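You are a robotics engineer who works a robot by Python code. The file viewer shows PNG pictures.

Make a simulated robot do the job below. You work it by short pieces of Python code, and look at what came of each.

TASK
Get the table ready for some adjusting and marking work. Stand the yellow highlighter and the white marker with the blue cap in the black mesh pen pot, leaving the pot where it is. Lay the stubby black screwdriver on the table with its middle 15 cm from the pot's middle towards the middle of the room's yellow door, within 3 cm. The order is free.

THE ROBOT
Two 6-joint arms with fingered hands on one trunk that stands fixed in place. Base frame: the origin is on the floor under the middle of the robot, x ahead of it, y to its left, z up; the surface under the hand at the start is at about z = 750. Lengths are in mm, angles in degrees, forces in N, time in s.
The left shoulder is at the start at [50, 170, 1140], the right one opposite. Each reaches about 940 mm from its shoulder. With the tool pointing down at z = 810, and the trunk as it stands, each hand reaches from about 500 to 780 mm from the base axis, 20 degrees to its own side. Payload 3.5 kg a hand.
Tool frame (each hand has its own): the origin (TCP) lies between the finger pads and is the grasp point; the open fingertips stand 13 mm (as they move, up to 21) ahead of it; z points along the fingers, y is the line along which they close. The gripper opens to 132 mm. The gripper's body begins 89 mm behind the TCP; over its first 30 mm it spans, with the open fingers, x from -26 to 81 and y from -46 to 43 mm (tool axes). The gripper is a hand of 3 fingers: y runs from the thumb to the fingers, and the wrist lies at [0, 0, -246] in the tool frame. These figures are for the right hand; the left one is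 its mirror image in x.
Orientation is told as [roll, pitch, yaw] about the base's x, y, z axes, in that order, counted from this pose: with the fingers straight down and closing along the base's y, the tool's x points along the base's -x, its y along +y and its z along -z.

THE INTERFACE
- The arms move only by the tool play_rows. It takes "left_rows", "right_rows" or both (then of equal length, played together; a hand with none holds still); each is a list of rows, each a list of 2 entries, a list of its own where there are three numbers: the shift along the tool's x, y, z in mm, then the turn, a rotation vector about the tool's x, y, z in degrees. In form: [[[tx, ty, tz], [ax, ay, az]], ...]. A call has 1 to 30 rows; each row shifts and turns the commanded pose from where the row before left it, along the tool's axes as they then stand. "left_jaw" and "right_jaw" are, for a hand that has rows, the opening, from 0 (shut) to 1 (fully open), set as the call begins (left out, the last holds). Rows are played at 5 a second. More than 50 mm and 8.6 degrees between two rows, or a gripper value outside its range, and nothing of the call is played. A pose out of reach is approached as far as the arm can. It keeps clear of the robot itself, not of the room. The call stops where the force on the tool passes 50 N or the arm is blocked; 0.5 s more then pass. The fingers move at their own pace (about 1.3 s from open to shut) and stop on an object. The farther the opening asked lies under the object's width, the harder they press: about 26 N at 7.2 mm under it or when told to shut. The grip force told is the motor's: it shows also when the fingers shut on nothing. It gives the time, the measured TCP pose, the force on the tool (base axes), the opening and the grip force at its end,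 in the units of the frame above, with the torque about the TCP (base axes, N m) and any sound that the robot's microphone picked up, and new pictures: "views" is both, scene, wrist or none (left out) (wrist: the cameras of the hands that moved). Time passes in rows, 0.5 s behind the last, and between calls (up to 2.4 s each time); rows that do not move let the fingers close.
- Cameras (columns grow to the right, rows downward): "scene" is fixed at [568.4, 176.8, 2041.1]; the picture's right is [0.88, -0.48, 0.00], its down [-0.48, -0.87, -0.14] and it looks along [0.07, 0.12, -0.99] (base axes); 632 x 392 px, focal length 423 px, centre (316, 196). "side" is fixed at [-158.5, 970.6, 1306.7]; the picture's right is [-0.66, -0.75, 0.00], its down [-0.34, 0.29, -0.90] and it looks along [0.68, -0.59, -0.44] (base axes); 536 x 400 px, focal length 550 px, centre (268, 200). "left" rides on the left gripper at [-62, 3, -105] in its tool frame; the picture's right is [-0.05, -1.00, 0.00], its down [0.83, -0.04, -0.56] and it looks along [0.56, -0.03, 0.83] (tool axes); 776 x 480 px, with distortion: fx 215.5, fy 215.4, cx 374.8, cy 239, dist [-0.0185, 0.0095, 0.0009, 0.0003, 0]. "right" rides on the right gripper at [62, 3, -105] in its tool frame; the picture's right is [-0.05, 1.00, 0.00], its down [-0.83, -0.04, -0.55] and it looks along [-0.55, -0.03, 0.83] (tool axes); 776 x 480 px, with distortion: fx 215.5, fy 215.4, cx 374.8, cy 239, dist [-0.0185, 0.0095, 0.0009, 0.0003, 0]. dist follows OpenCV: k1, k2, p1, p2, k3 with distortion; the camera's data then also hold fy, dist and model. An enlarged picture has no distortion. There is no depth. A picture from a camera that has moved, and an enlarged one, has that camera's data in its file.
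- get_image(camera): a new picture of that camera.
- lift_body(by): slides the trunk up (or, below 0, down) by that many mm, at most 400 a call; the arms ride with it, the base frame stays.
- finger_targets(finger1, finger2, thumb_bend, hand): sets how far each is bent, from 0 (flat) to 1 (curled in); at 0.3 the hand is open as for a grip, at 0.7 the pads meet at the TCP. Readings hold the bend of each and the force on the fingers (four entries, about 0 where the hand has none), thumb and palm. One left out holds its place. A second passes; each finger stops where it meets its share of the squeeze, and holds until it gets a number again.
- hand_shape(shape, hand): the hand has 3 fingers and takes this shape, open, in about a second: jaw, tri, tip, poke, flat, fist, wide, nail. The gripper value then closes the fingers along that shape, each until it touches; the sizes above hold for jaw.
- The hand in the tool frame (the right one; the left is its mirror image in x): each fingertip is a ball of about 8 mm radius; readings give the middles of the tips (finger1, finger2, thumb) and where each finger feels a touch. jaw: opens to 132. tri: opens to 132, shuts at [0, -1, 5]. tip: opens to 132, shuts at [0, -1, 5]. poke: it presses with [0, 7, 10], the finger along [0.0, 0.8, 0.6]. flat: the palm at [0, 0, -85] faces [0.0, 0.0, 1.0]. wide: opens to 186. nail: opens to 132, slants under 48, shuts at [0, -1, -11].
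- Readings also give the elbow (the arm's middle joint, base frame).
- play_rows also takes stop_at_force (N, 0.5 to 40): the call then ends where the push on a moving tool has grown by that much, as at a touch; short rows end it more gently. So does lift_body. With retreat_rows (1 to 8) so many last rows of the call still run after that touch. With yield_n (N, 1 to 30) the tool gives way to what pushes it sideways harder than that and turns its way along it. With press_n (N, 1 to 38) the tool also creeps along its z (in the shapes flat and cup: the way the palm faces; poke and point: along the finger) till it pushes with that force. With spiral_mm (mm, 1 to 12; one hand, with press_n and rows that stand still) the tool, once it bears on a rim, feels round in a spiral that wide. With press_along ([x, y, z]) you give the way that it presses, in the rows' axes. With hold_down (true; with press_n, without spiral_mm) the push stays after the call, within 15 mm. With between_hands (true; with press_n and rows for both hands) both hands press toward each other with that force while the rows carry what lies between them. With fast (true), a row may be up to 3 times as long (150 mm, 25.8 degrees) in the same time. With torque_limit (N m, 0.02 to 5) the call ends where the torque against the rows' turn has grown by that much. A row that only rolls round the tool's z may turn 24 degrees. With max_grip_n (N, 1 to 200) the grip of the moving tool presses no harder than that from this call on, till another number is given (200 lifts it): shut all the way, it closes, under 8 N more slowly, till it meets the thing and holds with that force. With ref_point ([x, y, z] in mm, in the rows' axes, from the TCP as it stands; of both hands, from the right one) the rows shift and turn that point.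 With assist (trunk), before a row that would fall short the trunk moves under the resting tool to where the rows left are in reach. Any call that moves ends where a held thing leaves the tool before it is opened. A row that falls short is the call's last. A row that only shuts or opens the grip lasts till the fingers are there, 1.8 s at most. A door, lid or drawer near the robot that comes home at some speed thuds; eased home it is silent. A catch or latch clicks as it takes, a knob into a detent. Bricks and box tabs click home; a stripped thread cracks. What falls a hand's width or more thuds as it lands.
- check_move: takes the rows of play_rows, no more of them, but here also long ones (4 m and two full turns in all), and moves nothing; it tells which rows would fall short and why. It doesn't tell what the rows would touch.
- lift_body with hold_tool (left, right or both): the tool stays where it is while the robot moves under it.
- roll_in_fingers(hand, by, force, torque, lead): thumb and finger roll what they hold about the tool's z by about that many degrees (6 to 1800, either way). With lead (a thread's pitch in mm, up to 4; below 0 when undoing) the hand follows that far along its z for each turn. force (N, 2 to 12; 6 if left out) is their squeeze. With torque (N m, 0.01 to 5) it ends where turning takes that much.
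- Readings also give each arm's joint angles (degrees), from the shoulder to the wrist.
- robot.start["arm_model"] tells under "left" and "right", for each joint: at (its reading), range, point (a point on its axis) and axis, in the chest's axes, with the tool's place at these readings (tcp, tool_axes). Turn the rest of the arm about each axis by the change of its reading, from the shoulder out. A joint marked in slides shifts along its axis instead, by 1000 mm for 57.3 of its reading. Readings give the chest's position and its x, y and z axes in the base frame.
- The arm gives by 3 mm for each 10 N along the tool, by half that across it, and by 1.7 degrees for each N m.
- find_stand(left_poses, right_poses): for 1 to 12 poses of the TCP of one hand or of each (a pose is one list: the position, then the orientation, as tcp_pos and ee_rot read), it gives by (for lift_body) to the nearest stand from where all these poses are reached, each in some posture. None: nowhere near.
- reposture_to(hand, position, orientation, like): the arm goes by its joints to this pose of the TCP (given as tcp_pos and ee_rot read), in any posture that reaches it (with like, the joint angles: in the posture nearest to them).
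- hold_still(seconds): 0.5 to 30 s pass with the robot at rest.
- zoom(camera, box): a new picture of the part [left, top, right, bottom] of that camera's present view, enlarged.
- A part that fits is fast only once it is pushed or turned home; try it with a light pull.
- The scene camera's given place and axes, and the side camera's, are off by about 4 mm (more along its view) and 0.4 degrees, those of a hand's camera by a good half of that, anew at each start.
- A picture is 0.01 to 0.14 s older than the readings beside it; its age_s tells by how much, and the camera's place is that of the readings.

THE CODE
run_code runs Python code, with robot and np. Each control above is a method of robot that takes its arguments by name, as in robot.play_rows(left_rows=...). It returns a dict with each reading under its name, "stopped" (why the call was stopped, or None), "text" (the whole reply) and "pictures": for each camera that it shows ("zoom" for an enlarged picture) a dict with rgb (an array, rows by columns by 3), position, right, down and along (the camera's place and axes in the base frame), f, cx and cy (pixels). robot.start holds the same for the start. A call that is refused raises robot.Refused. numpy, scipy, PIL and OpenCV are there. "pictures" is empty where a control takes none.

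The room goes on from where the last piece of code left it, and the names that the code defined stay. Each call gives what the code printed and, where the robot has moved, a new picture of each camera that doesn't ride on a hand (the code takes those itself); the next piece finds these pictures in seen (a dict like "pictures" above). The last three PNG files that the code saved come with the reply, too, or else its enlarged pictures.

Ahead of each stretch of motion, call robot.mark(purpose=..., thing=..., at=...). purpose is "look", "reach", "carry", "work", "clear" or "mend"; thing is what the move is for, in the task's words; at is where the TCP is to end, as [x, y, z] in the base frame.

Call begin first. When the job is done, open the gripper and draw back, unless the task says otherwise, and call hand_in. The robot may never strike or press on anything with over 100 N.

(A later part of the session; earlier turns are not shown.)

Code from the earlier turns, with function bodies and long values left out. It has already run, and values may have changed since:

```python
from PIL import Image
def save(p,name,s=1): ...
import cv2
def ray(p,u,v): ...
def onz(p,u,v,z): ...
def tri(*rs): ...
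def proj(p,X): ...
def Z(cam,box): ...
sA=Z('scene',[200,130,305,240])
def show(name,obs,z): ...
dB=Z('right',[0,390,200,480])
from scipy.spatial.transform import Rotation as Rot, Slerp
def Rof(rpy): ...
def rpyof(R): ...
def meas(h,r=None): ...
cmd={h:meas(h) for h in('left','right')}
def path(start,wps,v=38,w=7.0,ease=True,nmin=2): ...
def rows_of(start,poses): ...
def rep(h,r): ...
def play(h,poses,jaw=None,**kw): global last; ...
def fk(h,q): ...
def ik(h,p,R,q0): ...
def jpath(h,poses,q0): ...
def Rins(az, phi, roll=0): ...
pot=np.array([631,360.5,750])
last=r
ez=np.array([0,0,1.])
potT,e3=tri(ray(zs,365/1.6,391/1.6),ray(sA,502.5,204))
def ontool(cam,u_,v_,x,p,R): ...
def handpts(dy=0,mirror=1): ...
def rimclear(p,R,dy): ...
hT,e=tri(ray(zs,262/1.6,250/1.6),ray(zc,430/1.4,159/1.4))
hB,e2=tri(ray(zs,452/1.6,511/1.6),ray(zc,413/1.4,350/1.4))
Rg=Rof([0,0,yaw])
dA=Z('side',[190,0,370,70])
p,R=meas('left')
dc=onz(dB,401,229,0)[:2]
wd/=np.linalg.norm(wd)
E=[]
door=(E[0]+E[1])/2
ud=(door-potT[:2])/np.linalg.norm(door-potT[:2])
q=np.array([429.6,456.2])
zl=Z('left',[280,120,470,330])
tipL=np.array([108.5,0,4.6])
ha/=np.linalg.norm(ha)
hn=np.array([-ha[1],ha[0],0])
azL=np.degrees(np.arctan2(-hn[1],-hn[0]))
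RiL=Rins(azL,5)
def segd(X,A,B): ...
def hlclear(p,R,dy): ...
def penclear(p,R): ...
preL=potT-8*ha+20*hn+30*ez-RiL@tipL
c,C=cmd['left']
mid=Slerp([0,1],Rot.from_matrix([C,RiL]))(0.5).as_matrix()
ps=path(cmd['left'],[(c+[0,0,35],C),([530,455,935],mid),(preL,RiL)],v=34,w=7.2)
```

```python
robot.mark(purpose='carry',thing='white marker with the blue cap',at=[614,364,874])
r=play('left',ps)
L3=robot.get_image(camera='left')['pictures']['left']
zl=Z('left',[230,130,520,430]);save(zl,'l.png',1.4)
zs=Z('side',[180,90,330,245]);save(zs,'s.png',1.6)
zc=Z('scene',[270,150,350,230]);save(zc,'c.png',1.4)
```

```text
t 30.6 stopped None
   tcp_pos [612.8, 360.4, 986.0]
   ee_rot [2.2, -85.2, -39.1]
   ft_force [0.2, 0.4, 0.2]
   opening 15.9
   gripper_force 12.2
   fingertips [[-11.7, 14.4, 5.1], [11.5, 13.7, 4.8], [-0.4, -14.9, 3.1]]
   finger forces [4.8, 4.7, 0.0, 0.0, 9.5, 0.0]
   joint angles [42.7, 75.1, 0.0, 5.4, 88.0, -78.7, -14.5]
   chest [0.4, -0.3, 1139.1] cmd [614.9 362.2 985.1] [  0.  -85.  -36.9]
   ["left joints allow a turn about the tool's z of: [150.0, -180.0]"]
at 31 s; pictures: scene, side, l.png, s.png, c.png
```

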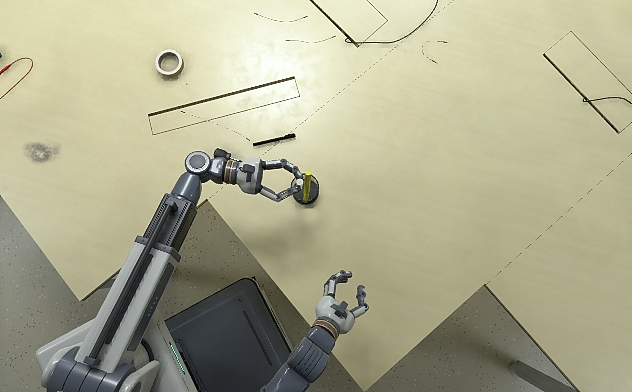

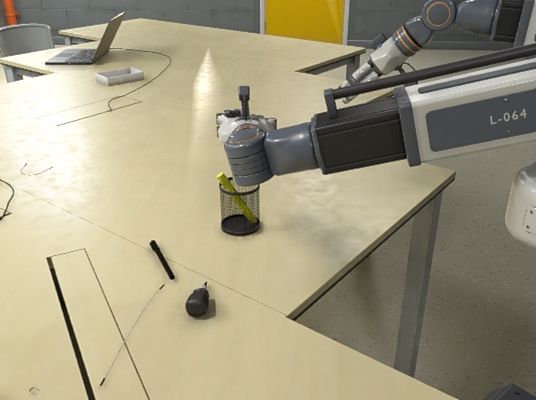

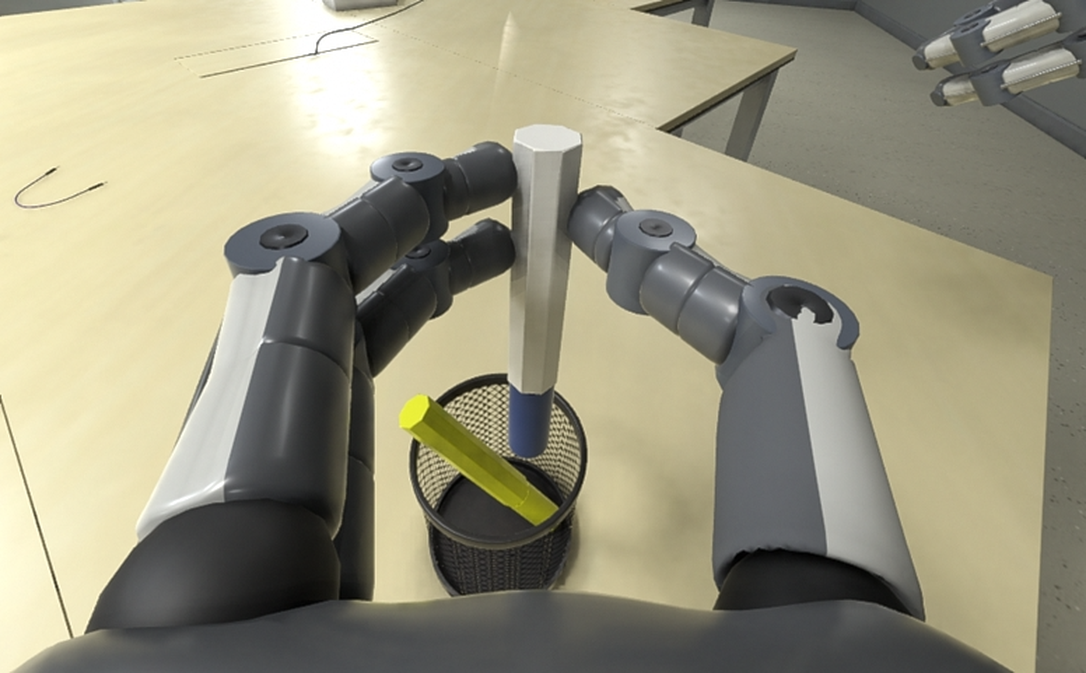

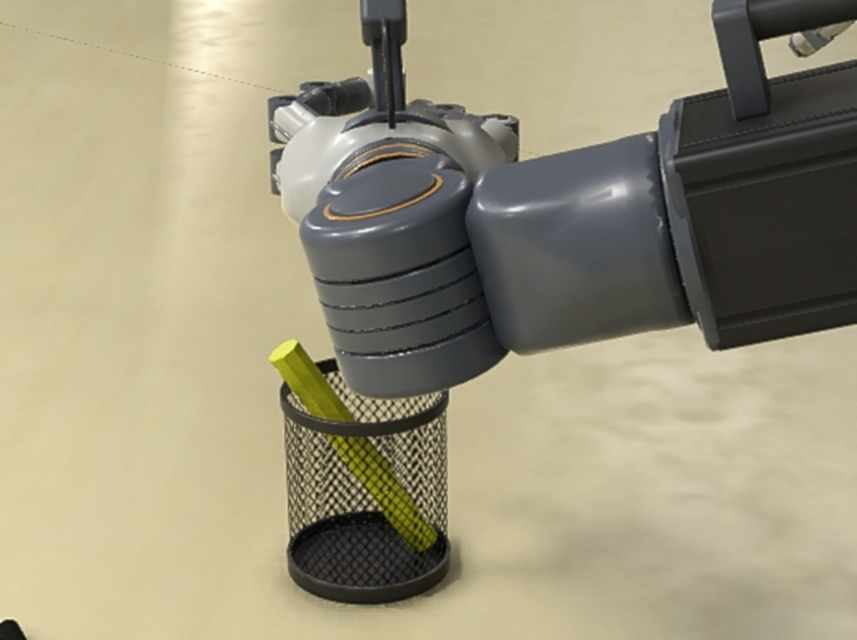

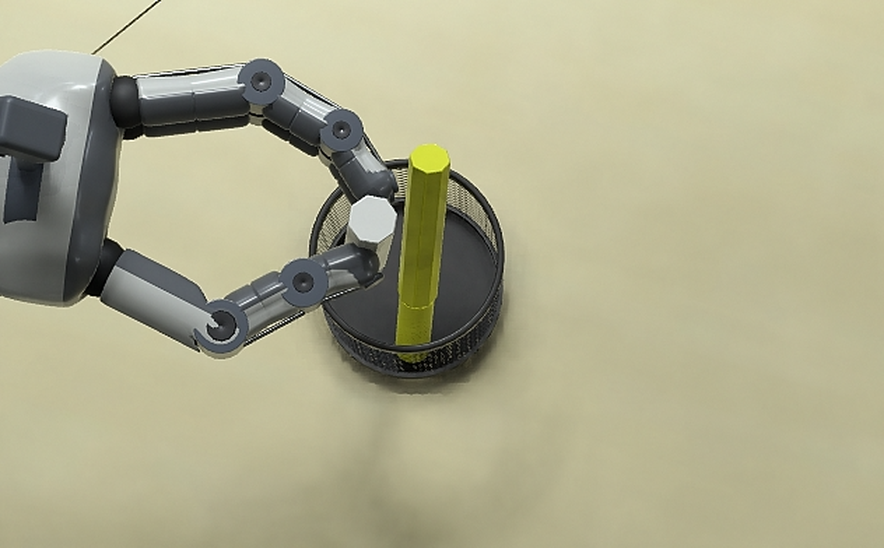

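```python
p,R=meas('left')
def rel(X): X=X-potT;return np.array([X@ha,X@hn,X[2]])
t,e=tri(ray(zl,548/1.4,138/1.4),ray(zc,373/1.4,220/1.4));print('top',rel(t),e,R.T@(t-p))
print('hl top',[rel(x) if i==0 else x for i,x in enumerate(tri(ray(zl,415/1.4,413/1.4),ray(zc,430/1.4,159/1.4)))],rel(hT))
# bottom: along the hand camera ray at pen length from top
o,d=ray(zl,528/1.4,446/1.4)
for Lp in(125,127.5,130):
    bq=d@(o-t);s=-bq+np.sqrt(bq*bq-((o-t)@(o-t)-Lp**2));print(Lp,rel(o+s*d),R.T@(o+s*d-p))
print('pred',rel(p+R@tipL),proj(zl,p+R@tipL)*1.4,proj(zc,p+R@tipL)*1.4)
im=Image.fromarray(zl['rgb']).resize((1552,962),Image.LANCZOS);a=np.array(im)
for th in np.linspace(0,2*np.pi,40):
    q=proj(zl,potT+40.5*np.array([np.cos(th),np.sin(th),0]))*2;cv2.circle(a,(int(q[0]),int(q[1])),2,(255,0,0),-1)
Image.fromarray(a[450:900,500:950]).resize((900,900)).save('o.png')
```

```text
top [-11.1   6.1 158.4] [1.8, 1.8] [-19.8  -0.3   8. ]
hl top [array([40. , -4.4, 19.2]), [1.3, 1.3]] [38.1 -4.5 20.5]
125 [-8.7 17.4 34. ] [105.2   1.7   7.2]
127.5 [-8.7 15.9 31.3] [107.7   1.6   8.8]
130 [-8.7 14.5 28.7] [110.2   1.6  10.5]
pred [-10.3  20.2  30.9] [531.9 457.2] [351.7 262.2]
at 31 s; pictures: o.png
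```

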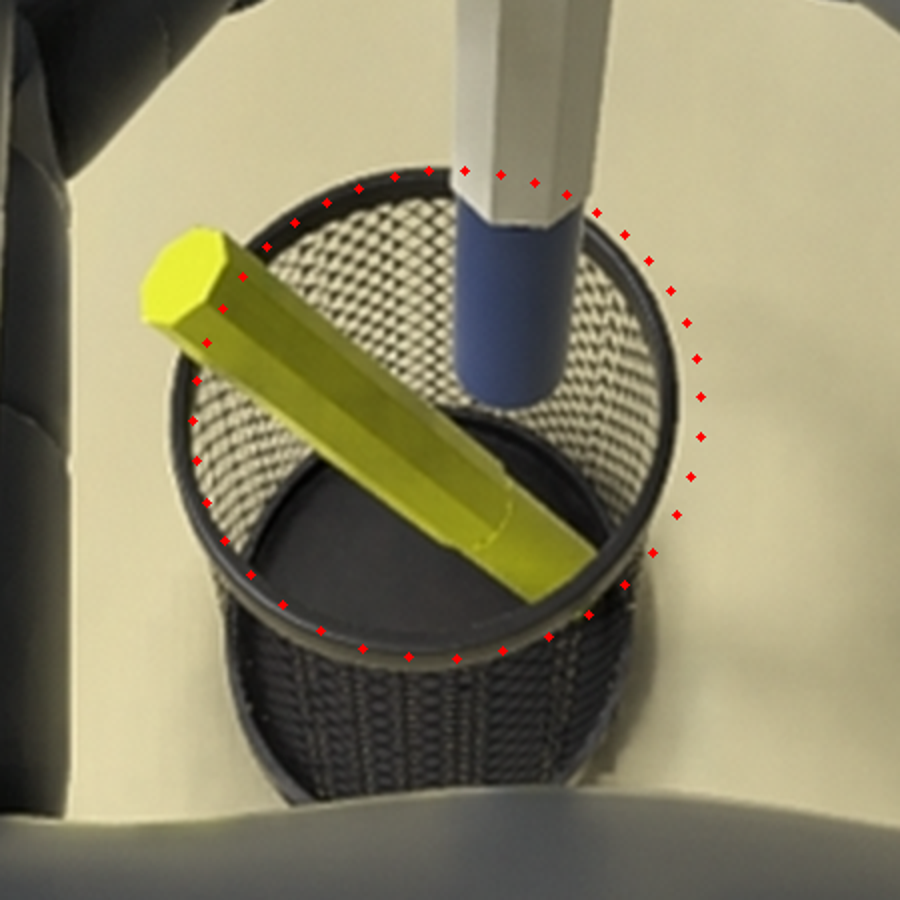

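```python
c,C=cmd['left'];sh=4*ha+5.8*hn
ps=path(cmd['left'],[(c+sh-30*ez,C),(c+sh-111*ez,C)],v=18)
r=play('left',ps)
zl=Z('left',[230,130,520,430]);save(zl,'l.png',1.4)
zc=Z('scene',[270,150,350,230]);save(zc,'c.png',1.4)
```

```text
t 32.8 stopped None
   tcp_pos [611.2, 368.0, 874.0]
   ee_rot [-1.8, -85.0, -35.3]
   ft_force [-0.6, 0.3, -0.6]
   opening 15.9
   gripper_force 12.2
   fingertips [[-11.7, 14.4, 5.1], [11.5, 13.7, 4.8], [-0.4, -14.9, 3.1]]
   finger forces [4.8, 4.7, 0.1, 0.1, 9.5, 0.0]
   joint angles [43.5, 64.1, 0.0, 7.9, 89.7, -79.1, -25.3]
   chest [0.4, -0.3, 1139.2] cmd [612.6 368.9 874.1] [  0.  -85.  -36.9]
   ["left joints allow a turn about the tool's z of: [140.0, -190.0]"]
at 33 s; pictures: scene, side, l.png, c.png
```

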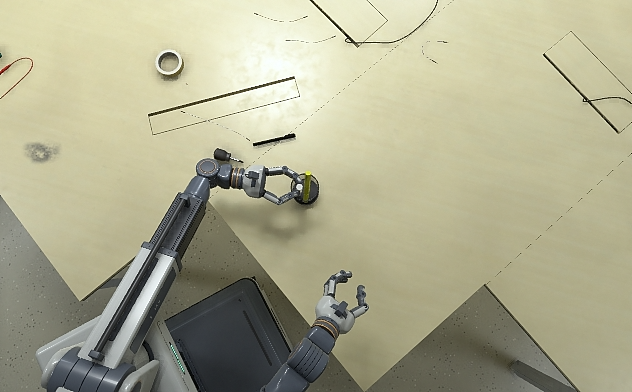

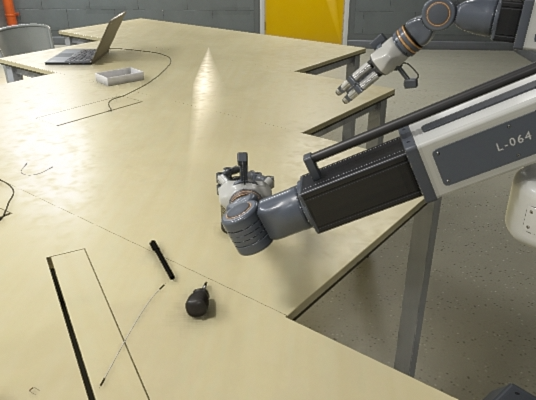

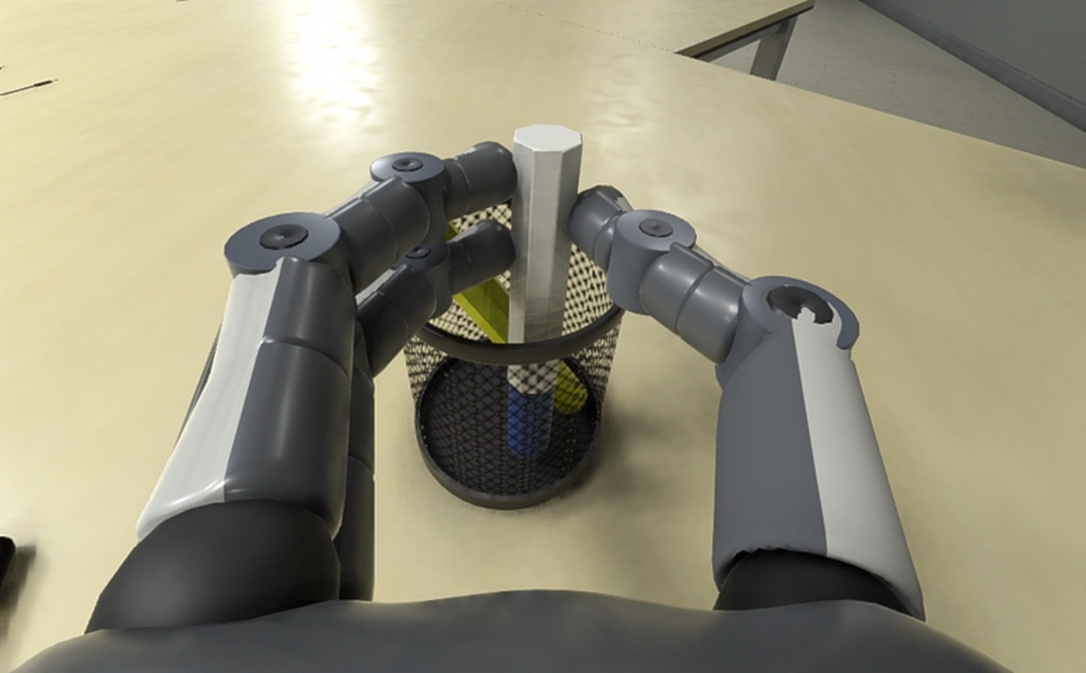

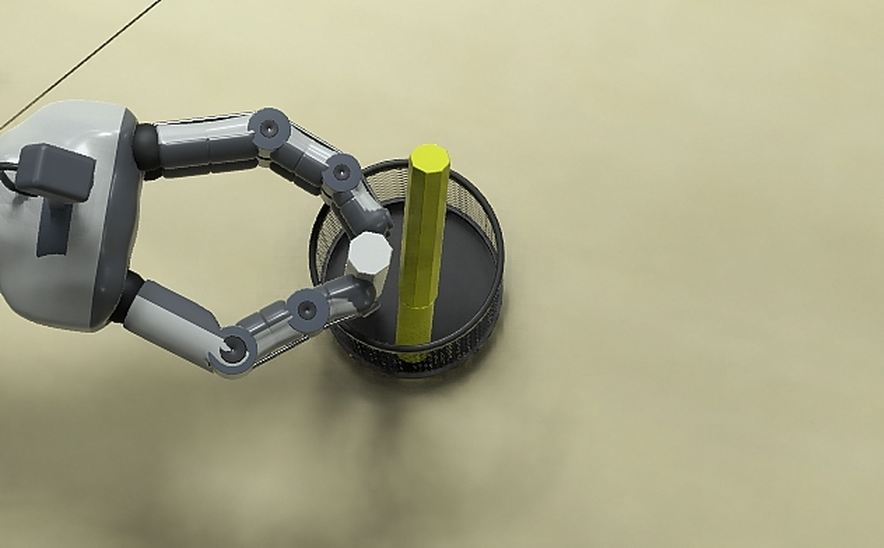

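```python
c,C=cmd['left']
up=c+52*ez+22*hn
ps=[(c,C)]*4+path(cmd['left'],[(c+25*ez+4*hn,C),(up,Rins(azL,11))],v=24)
robot.mark(purpose='clear',thing='white marker with the blue cap',at=up.round(0).tolist())
r=play('left',ps,jaw=0.22)
zl=Z('left',[230,130,520,430]);save(zl,'l.png',1.4)
zc=Z('scene',[270,150,350,230]);save(zc,'c.png',1.4)
zs=Z('side',[165,265,235,330])
save(zs,'s.png',1.4)
```

```text
t 35.8 stopped None
   tcp_pos [593.5, 381.0, 925.0]
   ee_rot [-0.1, -78.8, -36.8]
   ft_force [-0.5, 0.1, 0.0]
   opening 30.3
   gripper_force 0.0
   fingertips [[-12.4, 23.3, 5.6], [11.6, 22.1, 5.0], [-1.2, -23.5, 4.6]]
   finger forces [0.1, 0.1, 0.0, 0.0, 0.0, 0.1]
   joint angles [45.5, 71.6, 0.0, 6.0, 81.7, -79.3, -16.9]
   chest [0.3, -0.3, 1139.2] cmd [595.  382.1 926.1] [  0.  -79.  -36.9]
   ["left joints allow a turn about the tool's z of: [150.0, -190.0]"]
at 36 s; pictures: scene, side, l.png, c.png, s.png
```

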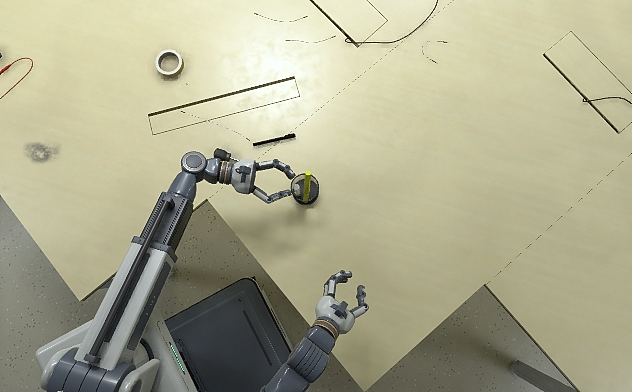

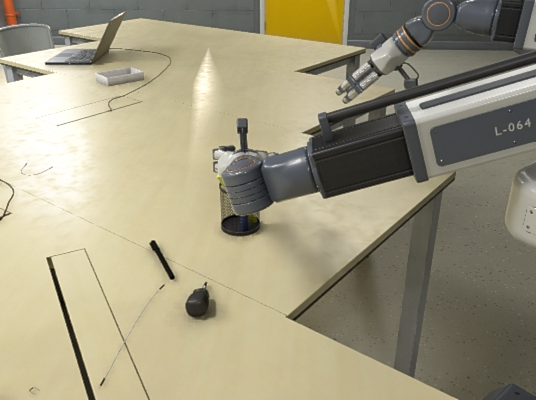

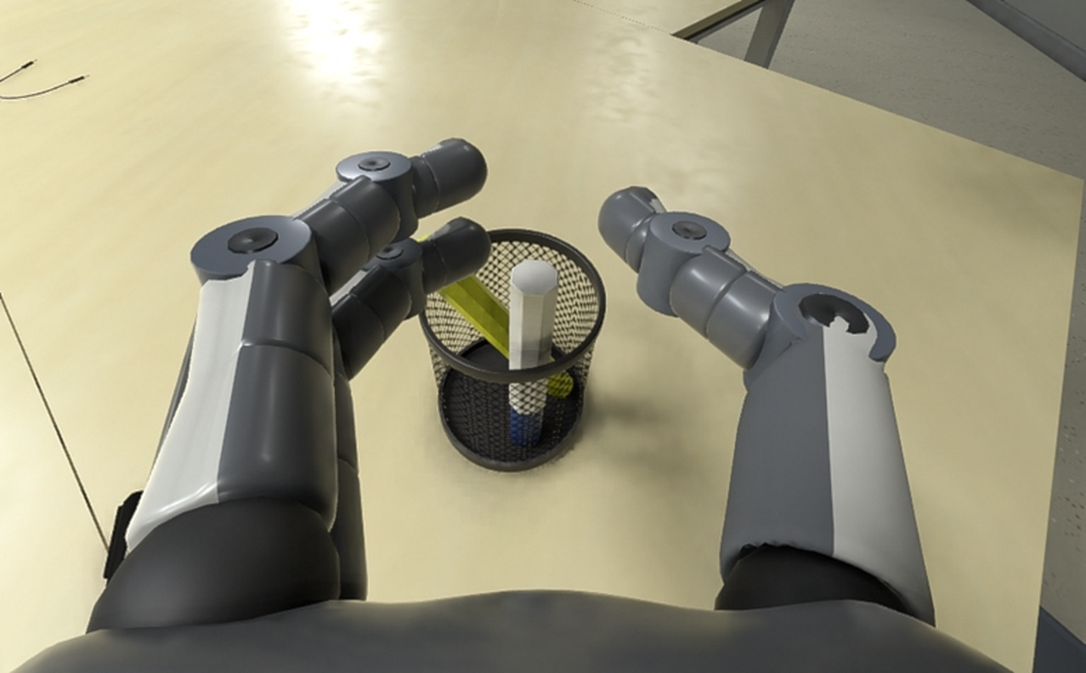

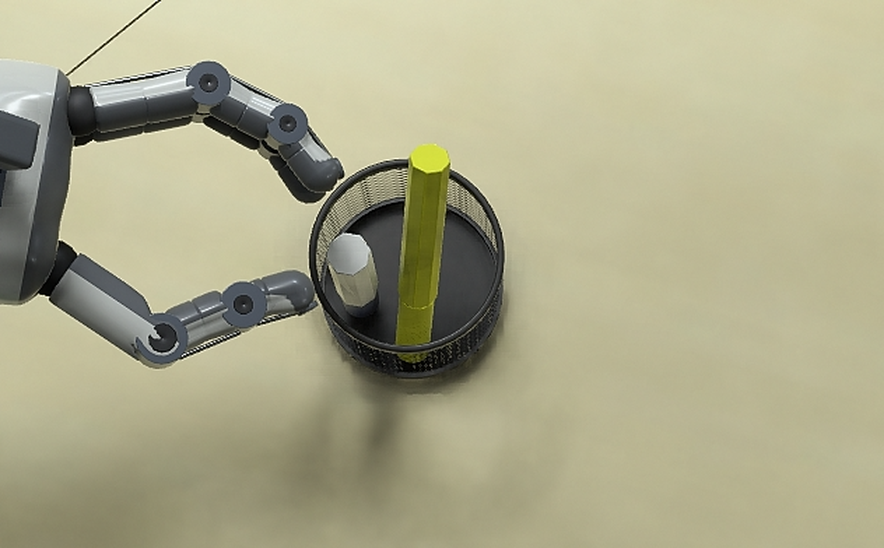

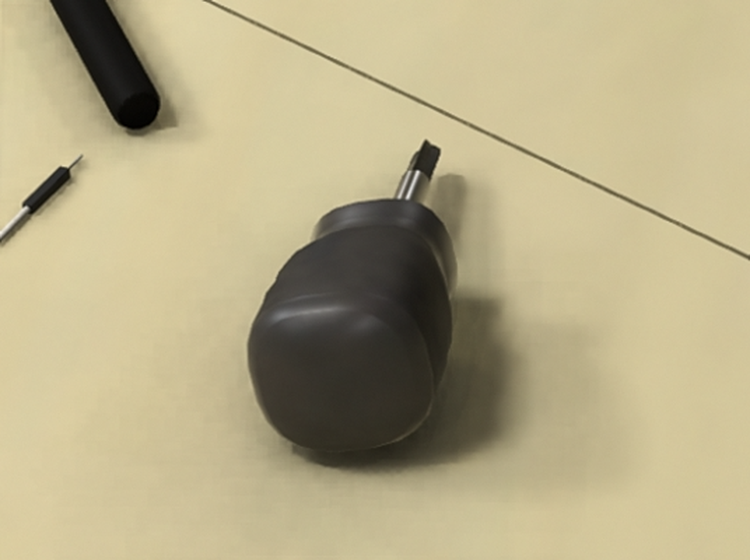

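```python
sButt=np.array([440.5,601.5,768]);sTip=np.array([506,536,759])
u=(sTip-sButt)*[1,1,0];u/=np.linalg.norm(u);yaw=np.degrees(np.arctan2(u[1],u[0]));g=sButt+20*u;print(g,yaw)
Rg=Rof([0,0,yaw])
ps=path(cmd['left'],[([505,490,895],Rof([0,-38,-41])),([g[0],g[1],828],Rg)],v=36,w=7.2)
print(jpath('left',ps,last['left_joint angles'])[::2])
ck=robot.check_move(left_rows=rows_of(cmd['left'],ps))['text'];print(ck)
assert 'every row is in reach' in ck
robot.mark(purpose='reach',thing='stubby black screwdriver',at=[round(float(g[0])),round(float(g[1])),770])
r=play('left',ps,jaw=0.5)
zl=Z('left',[260,90,490,320])
zs=Z('side',[150,230,260,330])
p,R=meas('left')
for t in last['left_fingertips']: print(proj(zl,p+R@t),proj(zs,p+R@t))
```

```text
[454.6 587.4 768. ] -45.0
[[ 46.3  72.6   0.    6.2  78.9 -79.9 -15.7]
 [ 49.4  77.4   0.    6.   65.3 -82.4 -10.7]
 [ 51.   81.9   0.    6.4  50.4 -85.2  -7. ]
 [ 50.9  84.9   0.    7.2  36.  -87.1  -4.7]
 [ 49.5  85.9   0.    8.   21.8 -86.8  -3.6]
 [ 47.3  84.8  -0.    8.9   7.6 -84.9  -2.2]
 [ 45.9  83.5  -0.    9.5  -0.  -83.6  -0.9]]
every row is in reach
left fingertips at the last pose, as now bent (base frame): [[478.0, 595.0, 823.0], [461.0, 611.0, 824.0], [437.0, 570.0, 825.0]]
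t 38.8 stopped None
   tcp_pos [455.8, 588.3, 829.9]
   ee_rot [0.0, 0.1, -45.0]
   ft_force [0.8, -0.2, 0.0]
   opening 66.2
   gripper_force 0.0
   fingertips [[-11.8, 40.4, 5.4], [12.3, 41.1, 5.1], [0.0, -42.0, 4.1]]
   finger forces [0.0, 0.0, 0.0, 0.0, 0.0, 0.0]
   joint angles [46.0, 83.9, 0.0, 9.4, 0.0, -83.8, -0.9]
   chest [0.5, -0.1, 1139.2] cmd [454.6 587.4 828. ] [  0.   0. -45.]
   ["left joints allow a turn about the tool's z of: [170.0, -170.0]"]
[232.9 226.2] [129.9 154.4]
[241.6 303.6] [113.7 188.3]
[532.5 282. ] [332.6 176.7]
at 39 s; pictures: scene, side, 081_zoom.png, 082_zoom.png
```

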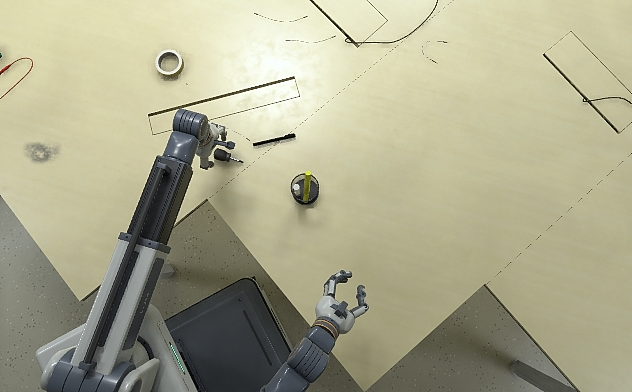

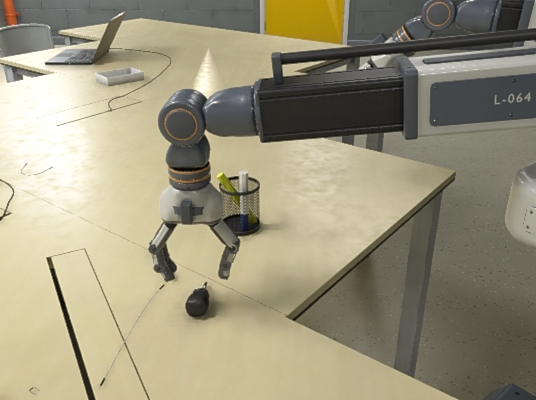

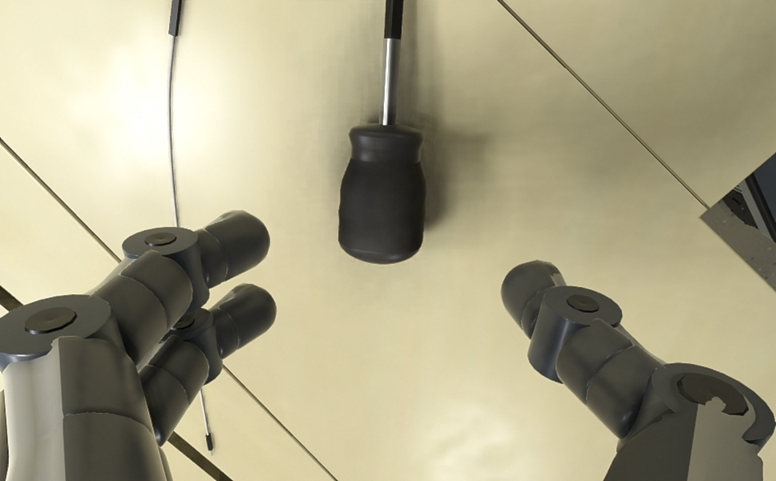

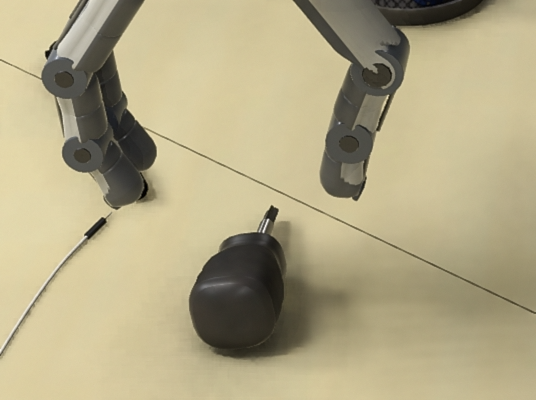

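```python
for nm,uv,z in[('butt sil',(380,263),775),('fat L',(339,236),768),('fat R',(423,240),768),('shoulder L',(342,182),767),('shoulder R',(426,186),767),('collar',(387,127),764),('shaft',(393,38),760),('wire',(172,130),751)]:
    X=onz(zl,uv[0]-4,uv[1]-8,z);print(nm,X,R.T@(X-p))
zc=Z('scene',[200,135,260,180]);save(zc,'c.png',1.3)
```

```text
butt sil [444.  603.6 775. ] [19.1  2.5 54.9]
fat L [461.3 610.2 768. ] [11.5 19.4 61.9]
fat R [437.5 586.3 768. ] [ 11.4 -14.3  61.9]
shoulder L [475.5 594.2 767. ] [-9.8 18.1 62.9]
shoulder R [453.2 571.7 767. ] [-10.  -13.6  62.9]
collar [478.  569.1 764. ] [-29.4   2.1  65.8]
shaft [496.5 549.6 760. ] [-56.3   1.4  69.8]
wire [531.1 633.2 751. ] [-21.6  85.   78.9]
at 39 s; pictures: c.png
```

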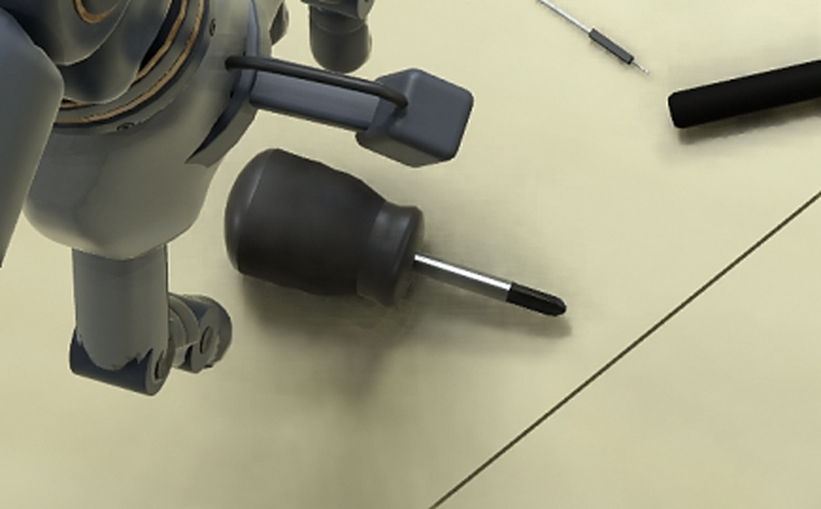

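```python
q=np.array([456.7,590.6])
ps=path(cmd['left'],[([q[0],q[1],800],Rg),([q[0],q[1],769.5],Rg)],v=20)
r=play('left',ps)
zl=Z('left',[260,90,490,320])
zs=Z('side',[150,240,260,340])
```

```text
t 40.2 stopped None
   tcp_pos [454.6, 589.8, 770.3]
   ee_rot [0.0, 0.0, -45.0]
   ft_force [0.2, 0.2, -0.2]
   opening 66.2
   gripper_force 0.0
   fingertips [[-11.8, 40.4, 5.4], [12.3, 41.1, 5.1], [0.0, -42.0, 4.1]]
   finger forces [0.0, 0.1, 0.0, 0.0, 0.0, 0.0]
   joint angles [46.1, 78.1, 0.0, 10.0, 0.1, -78.0, -1.1]
   chest [0.4, -0.1, 1139.2] cmd [456.7 590.6 769.5] [  0.   0. -45.]
   ["left joints allow a turn about the tool's z of: [170.0, -170.0]"]
at 40 s; pictures: scene, side, 086_zoom.png, 087_zoom.png
```

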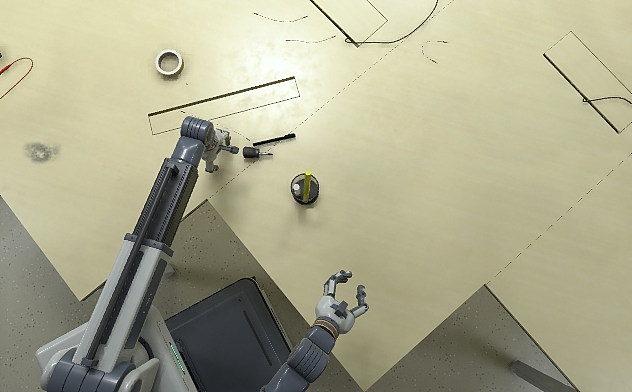

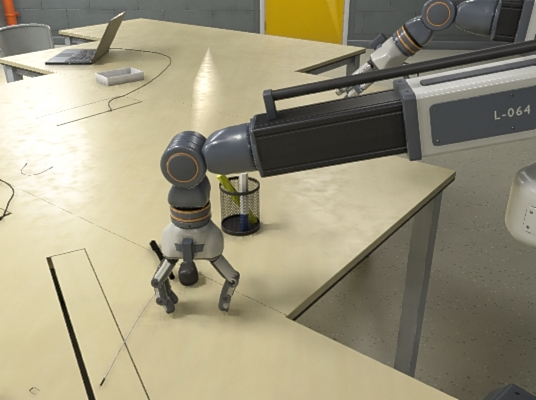

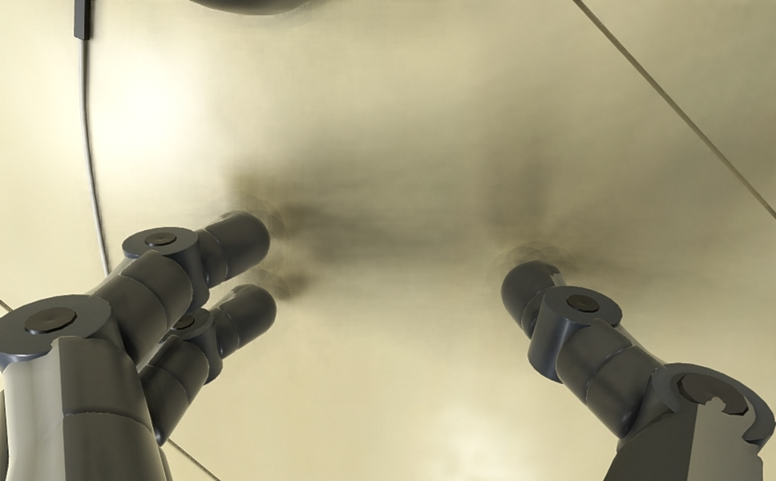

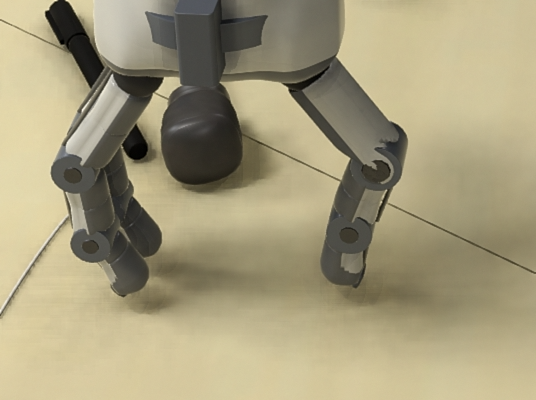

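```python
print(last['text'])
zc=Z('scene',[225,120,315,180]);save(zc,'c.png',1.6)
L4=robot.get_image(camera='left')['pictures']['left'];save(L4,'l.png',1.5)
zl=Z('left',[200,0,480,170]);save(zl,'l2.png',1.3)
```

```text
time: 40.2
left_tcp_pos: [454.6, 589.8, 770.3]
left_ee_rot: [0.0, 0.0, -45.0]
left_ft_force: [0.2, 0.2, -0.2]
left_moment: [-0.01, -0.01, -0.02]
left_opening: 66.2
left_gripper_force: 0.0
left_shape: jaw
left_bend: [0.5, 0.5, 0.5]
left_finger forces: [0.0, 0.1, 0.0, 0.0, 0.0, 0.0]
left_fingertips: [[-11.8, 40.4, 5.4], [12.3, 41.1, 5.1], [0.0, -42.0, 4.1]]
left_joint angles: [46.1, 78.1, 0.0, 10.0, 0.1, -78.0, -1.1]
left_elbow: [384.7, 522.8, 1036.7]
right_tcp_pos: [615.3, 74.6, 986.5]
right_ee_rot: [0.0, -45.0, 23.8]
right_ft_force: [-0.7, -0.6, 0.2]
right_moment: [-0.02, 0.04, -0.01]
right_opening: 26.8
right_gripper_force: 0.0
right_shape: jaw
right_bend: [0.62, 0.62, 0.62]
right_finger forces: [0.0, 0.0, 0.0, 0.0, 0.1, 0.0]
right_fingertips: [[11.4, 20.9, 5.6], [-12.5, 21.3, 5.0], [0.0, -22.0, 4.2]]
right_joint angles: [-23.2, 92.9, 0.0, 1.2, 0.6, -47.8, -90.8]
right_elbow: [367.4, -38.9, 1158.4]
left joints allow a turn about the tool's z of: [170.0, -170.0]
trunk travel left (down, up): [-625.0, 85.0]
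chest position: [0.4, -0.1, 1139.2]
chest axes: [[1.0, 0.0, -0.0007], [0.0, 1.0, -0.0008], [0.0007, 0.0008, 1.0]]
at 40 s; pictures: c.png, l.png, l2.png
```

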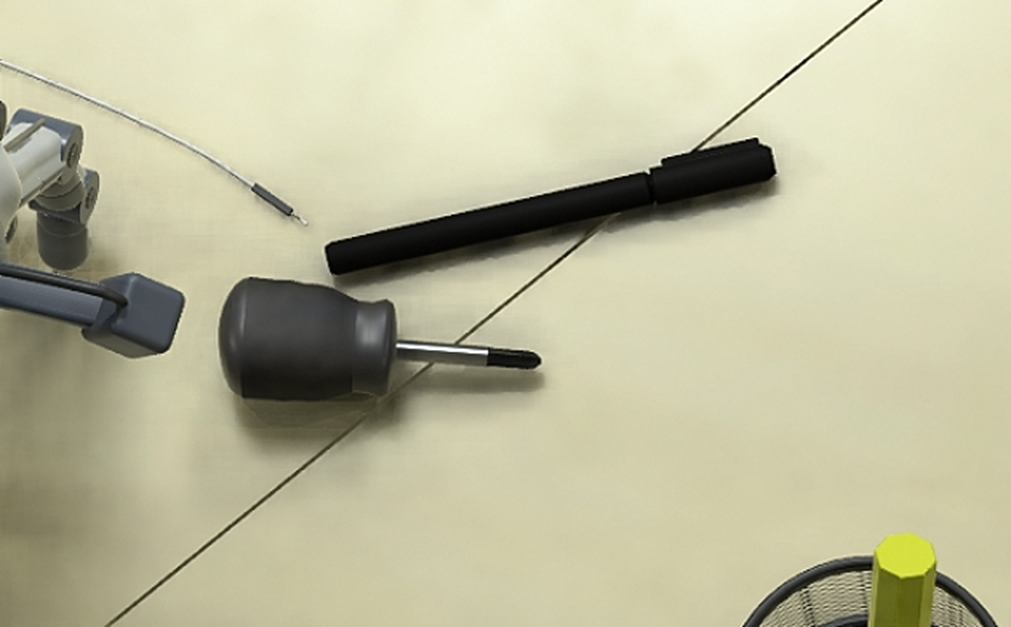

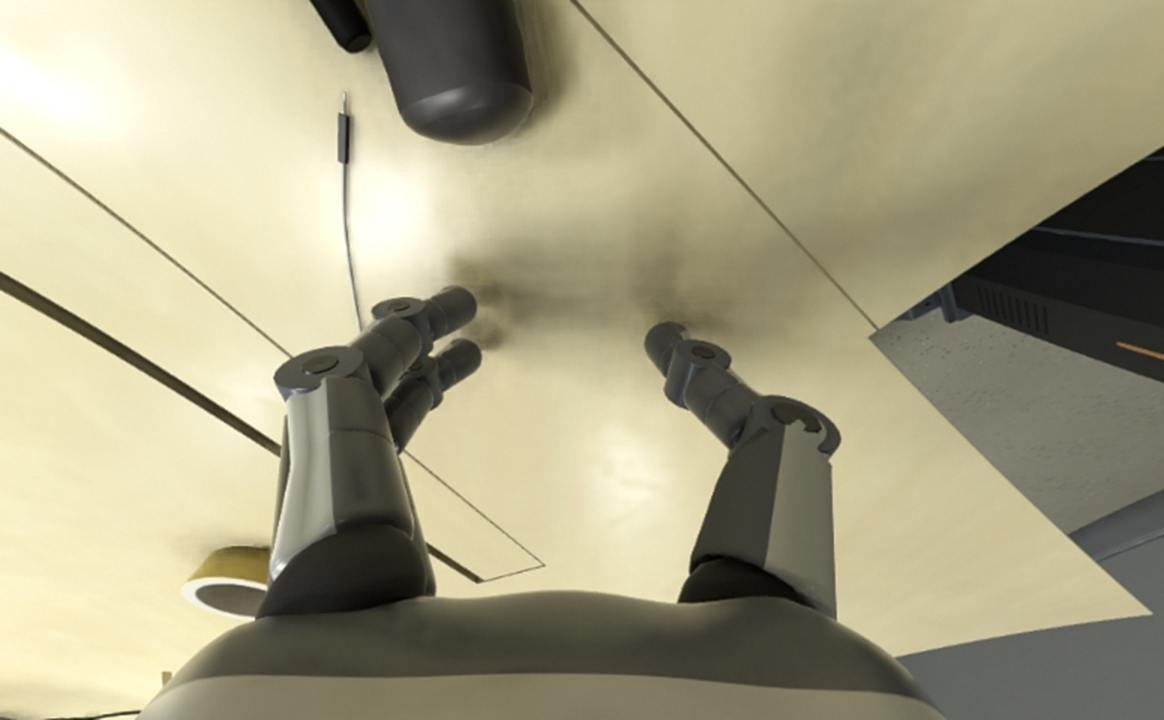

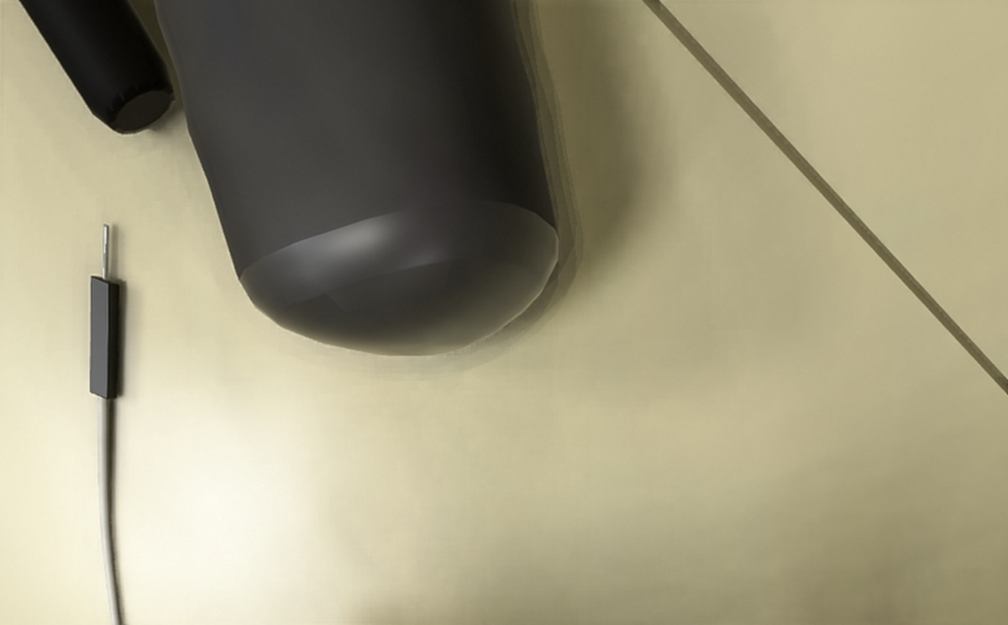

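```python
zs2=Z('side',[130,225,230,300]);save(zs2,'s.png',1.6)
p,R=meas('left')
# offset of the scene camera against the hand's frame, from the screwdriver's earlier place
off=np.array([478.,569.1,0])-onz(sA,238,100,764)*[1,1,0];print('off',off)
pts={}
for nm,uv,z in[('butt',(219,337),768),('fatL',(246,278),768),('fatR',(243,398),768),('shL',(325,287),767),('shR',(320,400),767),('collar',(397,349),764),('tip',(541,361),759),('penend',(329,258),755),('pencap',(776,160),755)]:
    pts[nm]=onz(zc,uv[0]/1.6,uv[1]/1.6,z);print(nm,pts[nm])
print('pen before',onz(sA,318,52,755),onz(sA,469,19,755))
for nm,uv,z in[('fatL',(240,277),768),('fatR',(558,240),768),('penend',(143,106),755),('butt',(412,330),768)]:
    print('hand cam',nm,onz(zl,uv[0]/1.3,uv[1]/1.3,z))
print('pen dia',np.linalg.norm(onz(zc,400/1.6,227/1.6,755)-onz(zc,407/1.6,260/1.6,755)))
```

```text
off [-0.9  6.4  0. ]
butt [519.9 560.1 768. ]
fatL [535.1 572.2 768. ]
fatR [517.7 540.4 768. ]
shL [554.4 558.8 767. ]
shR [537.3 529.2 767. ]
collar [564.3 532.8 764. ]
tip [600.1 510.5 759. ]
penend [559.4 569.7 755. ]
pencap [690.9 532.2 755. ]
pen before [559.4 570.1 755. ] [689.6 532.8 755. ]
hand cam fatL [535.9 578.  768. ]
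hand cam fatR [514.5 549.4 768. ]
hand cam penend [556. 576. 755.]
hand cam butt [520.  567.6 768. ]
pen dia 10.387434060778736
at 40 s; pictures: s.png
```

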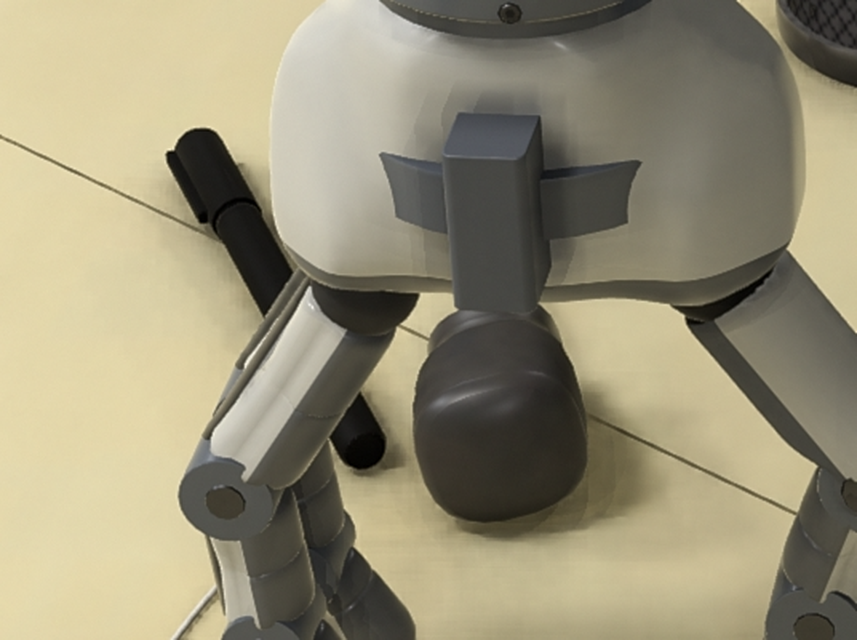

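```python
off=np.array([-1.5,6.8,0])
u=(pts['tip']-pts['butt'])*[1,1,0];u/=np.linalg.norm(u);yaw=np.degrees(np.arctan2(u[1],u[0]));g=pts['butt']+off+19.5*u;print(g,yaw)
Rg=Rof([0,0,yaw])
ps=path(cmd['left'],[([488,585,800],Rof([0,0,-37])),([g[0]-6*u[0],g[1]-6*u[1],797],Rg),([g[0],g[1],777],Rg)],v=22,w=6)
robot.mark(purpose='mend',thing='stubby black screwdriver',at=[round(float(g[0])),round(float(g[1])),776])
r=play('left',ps)
zl=Z('left',[260,90,490,320])
zs=Z('side',[130,215,240,315])
```

```text
[535.  556.6 768. ] -31.76282257655995
t 42.2 stopped None
   tcp_pos [531.9, 557.0, 778.4]
   ee_rot [-0.3, 0.2, -31.8]
   ft_force [0.6, -1.1, -1.0]
   opening 66.2
   gripper_force 0.0
   fingertips [[-11.8, 40.4, 5.4], [12.3, 41.1, 5.1], [0.0, -42.0, 4.1]]
   finger forces [0.0, 0.0, 0.0, 0.0, 0.1, 0.0]
   joint angles [38.7, 79.5, 0.0, 11.9, -0.1, -79.8, 19.5]
   chest [0.6, -0.2, 1139.2] cmd [535.  556.6 777. ] [  0.    0.  -31.8]
   ["left joints allow a turn about the tool's z of: [190.0, -150.0]"]
at 42 s; pictures: scene, side, 094_zoom.png, 095_zoom.png
```

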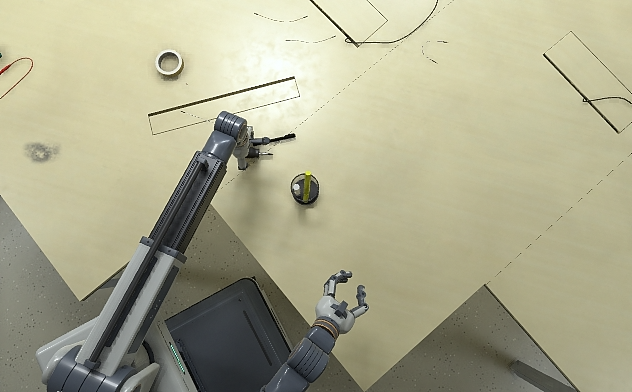

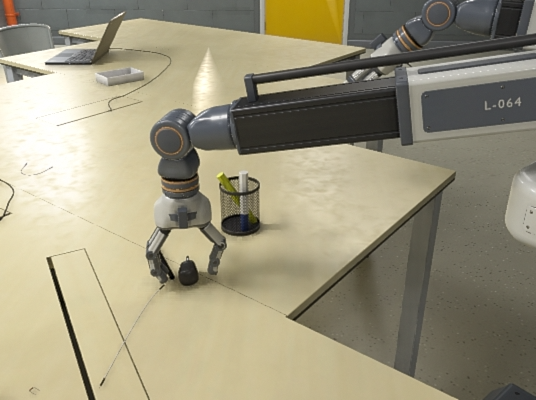

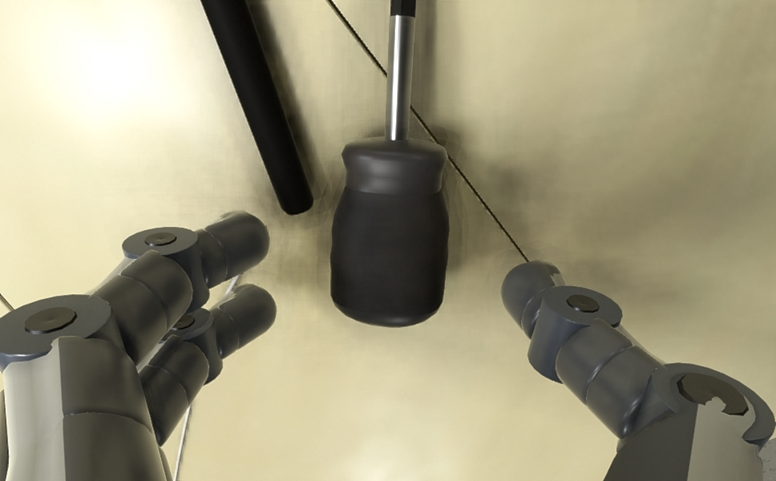

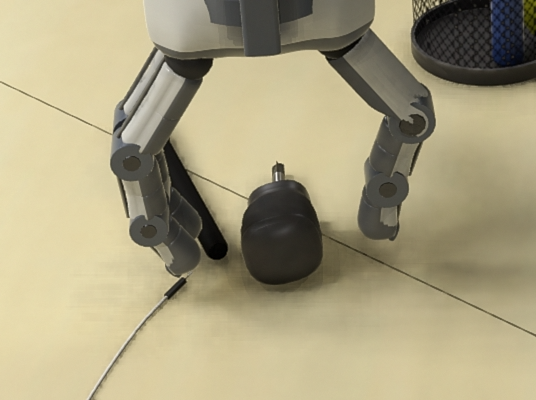

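```python
p,R=meas('left')
for nm,uv,z in[('butt sil',(386,326),775),('fat L',(331,295),768),('fat R',(444,298),768),('shoulder L',(333,222),767),('shoulder R',(448,222),767),('collar',(397,140),764),('shaft',(404,16),760),('penend',(298,208),755)]:
    X=onz(zl,uv[0]-4,uv[1]-8,z);print(nm,X,R.T@(X-p))
```

```text
butt sil [520.9 565.6 775. ] [13.9  1.6  3.4]
fat L [534.6 577.  768. ] [ 8.2 18.5 10.3]
fat R [517.2 547.6 768. ] [  7.5 -15.7  10.5]
shoulder L [553.5 564.2 767. ] [-14.6  17.5  11.3]
shoulder R [538.2 536.5 767. ] [-16.2 -14.1  11.4]
collar [563.2 538.9 764. ] [-36.2   1.2  14.3]
shaft [585.4 525.  760. ] [-62.4   1.1  18.2]
penend [558.8 574.6 755. ] [-13.7  29.2  23.2]
at 42 s; pictures: none, as the robot has not moved
```

```python
c,C=cmd['left'];q=c+C@[-2.8,1.2,1.2]
robot.mark(purpose='reach',thing='stubby black screwdriver',at=q.round(0).tolist())
r=play('left',[(q,C)]*7,jaw=0.0,max_grip_n=14)
zl=Z('left',[260,90,490,320])
zs=Z('side',[130,215,240,315])
```

```text
t 44.0 stopped None
   tcp_pos [536.1, 556.1, 777.4]
   ee_rot [-0.2, 0.1, -31.8]
   ft_force [-0.8, 0.0, 0.5]
   opening 29.4
   gripper_force 13.9
   fingertips [[-11.5, 22.0, 5.0], [11.3, 22.9, 5.0], [0.1, -24.0, 4.6]]
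   finger forces [2.0, 2.0, 0.0, 0.0, 4.7, 0.1]
   joint angles [38.5, 79.5, 0.0, 12.1, -0.1, -79.7, 19.8]
   chest [0.5, -0.2, 1139.1] cmd [538.  556.2 775.8] [  0.    0.  -31.8]
   ["left joints allow a turn about the tool's z of: [190.0, -150.0]"]
at 44 s; pictures: scene, side, 098_zoom.png, 099_zoom.png
```

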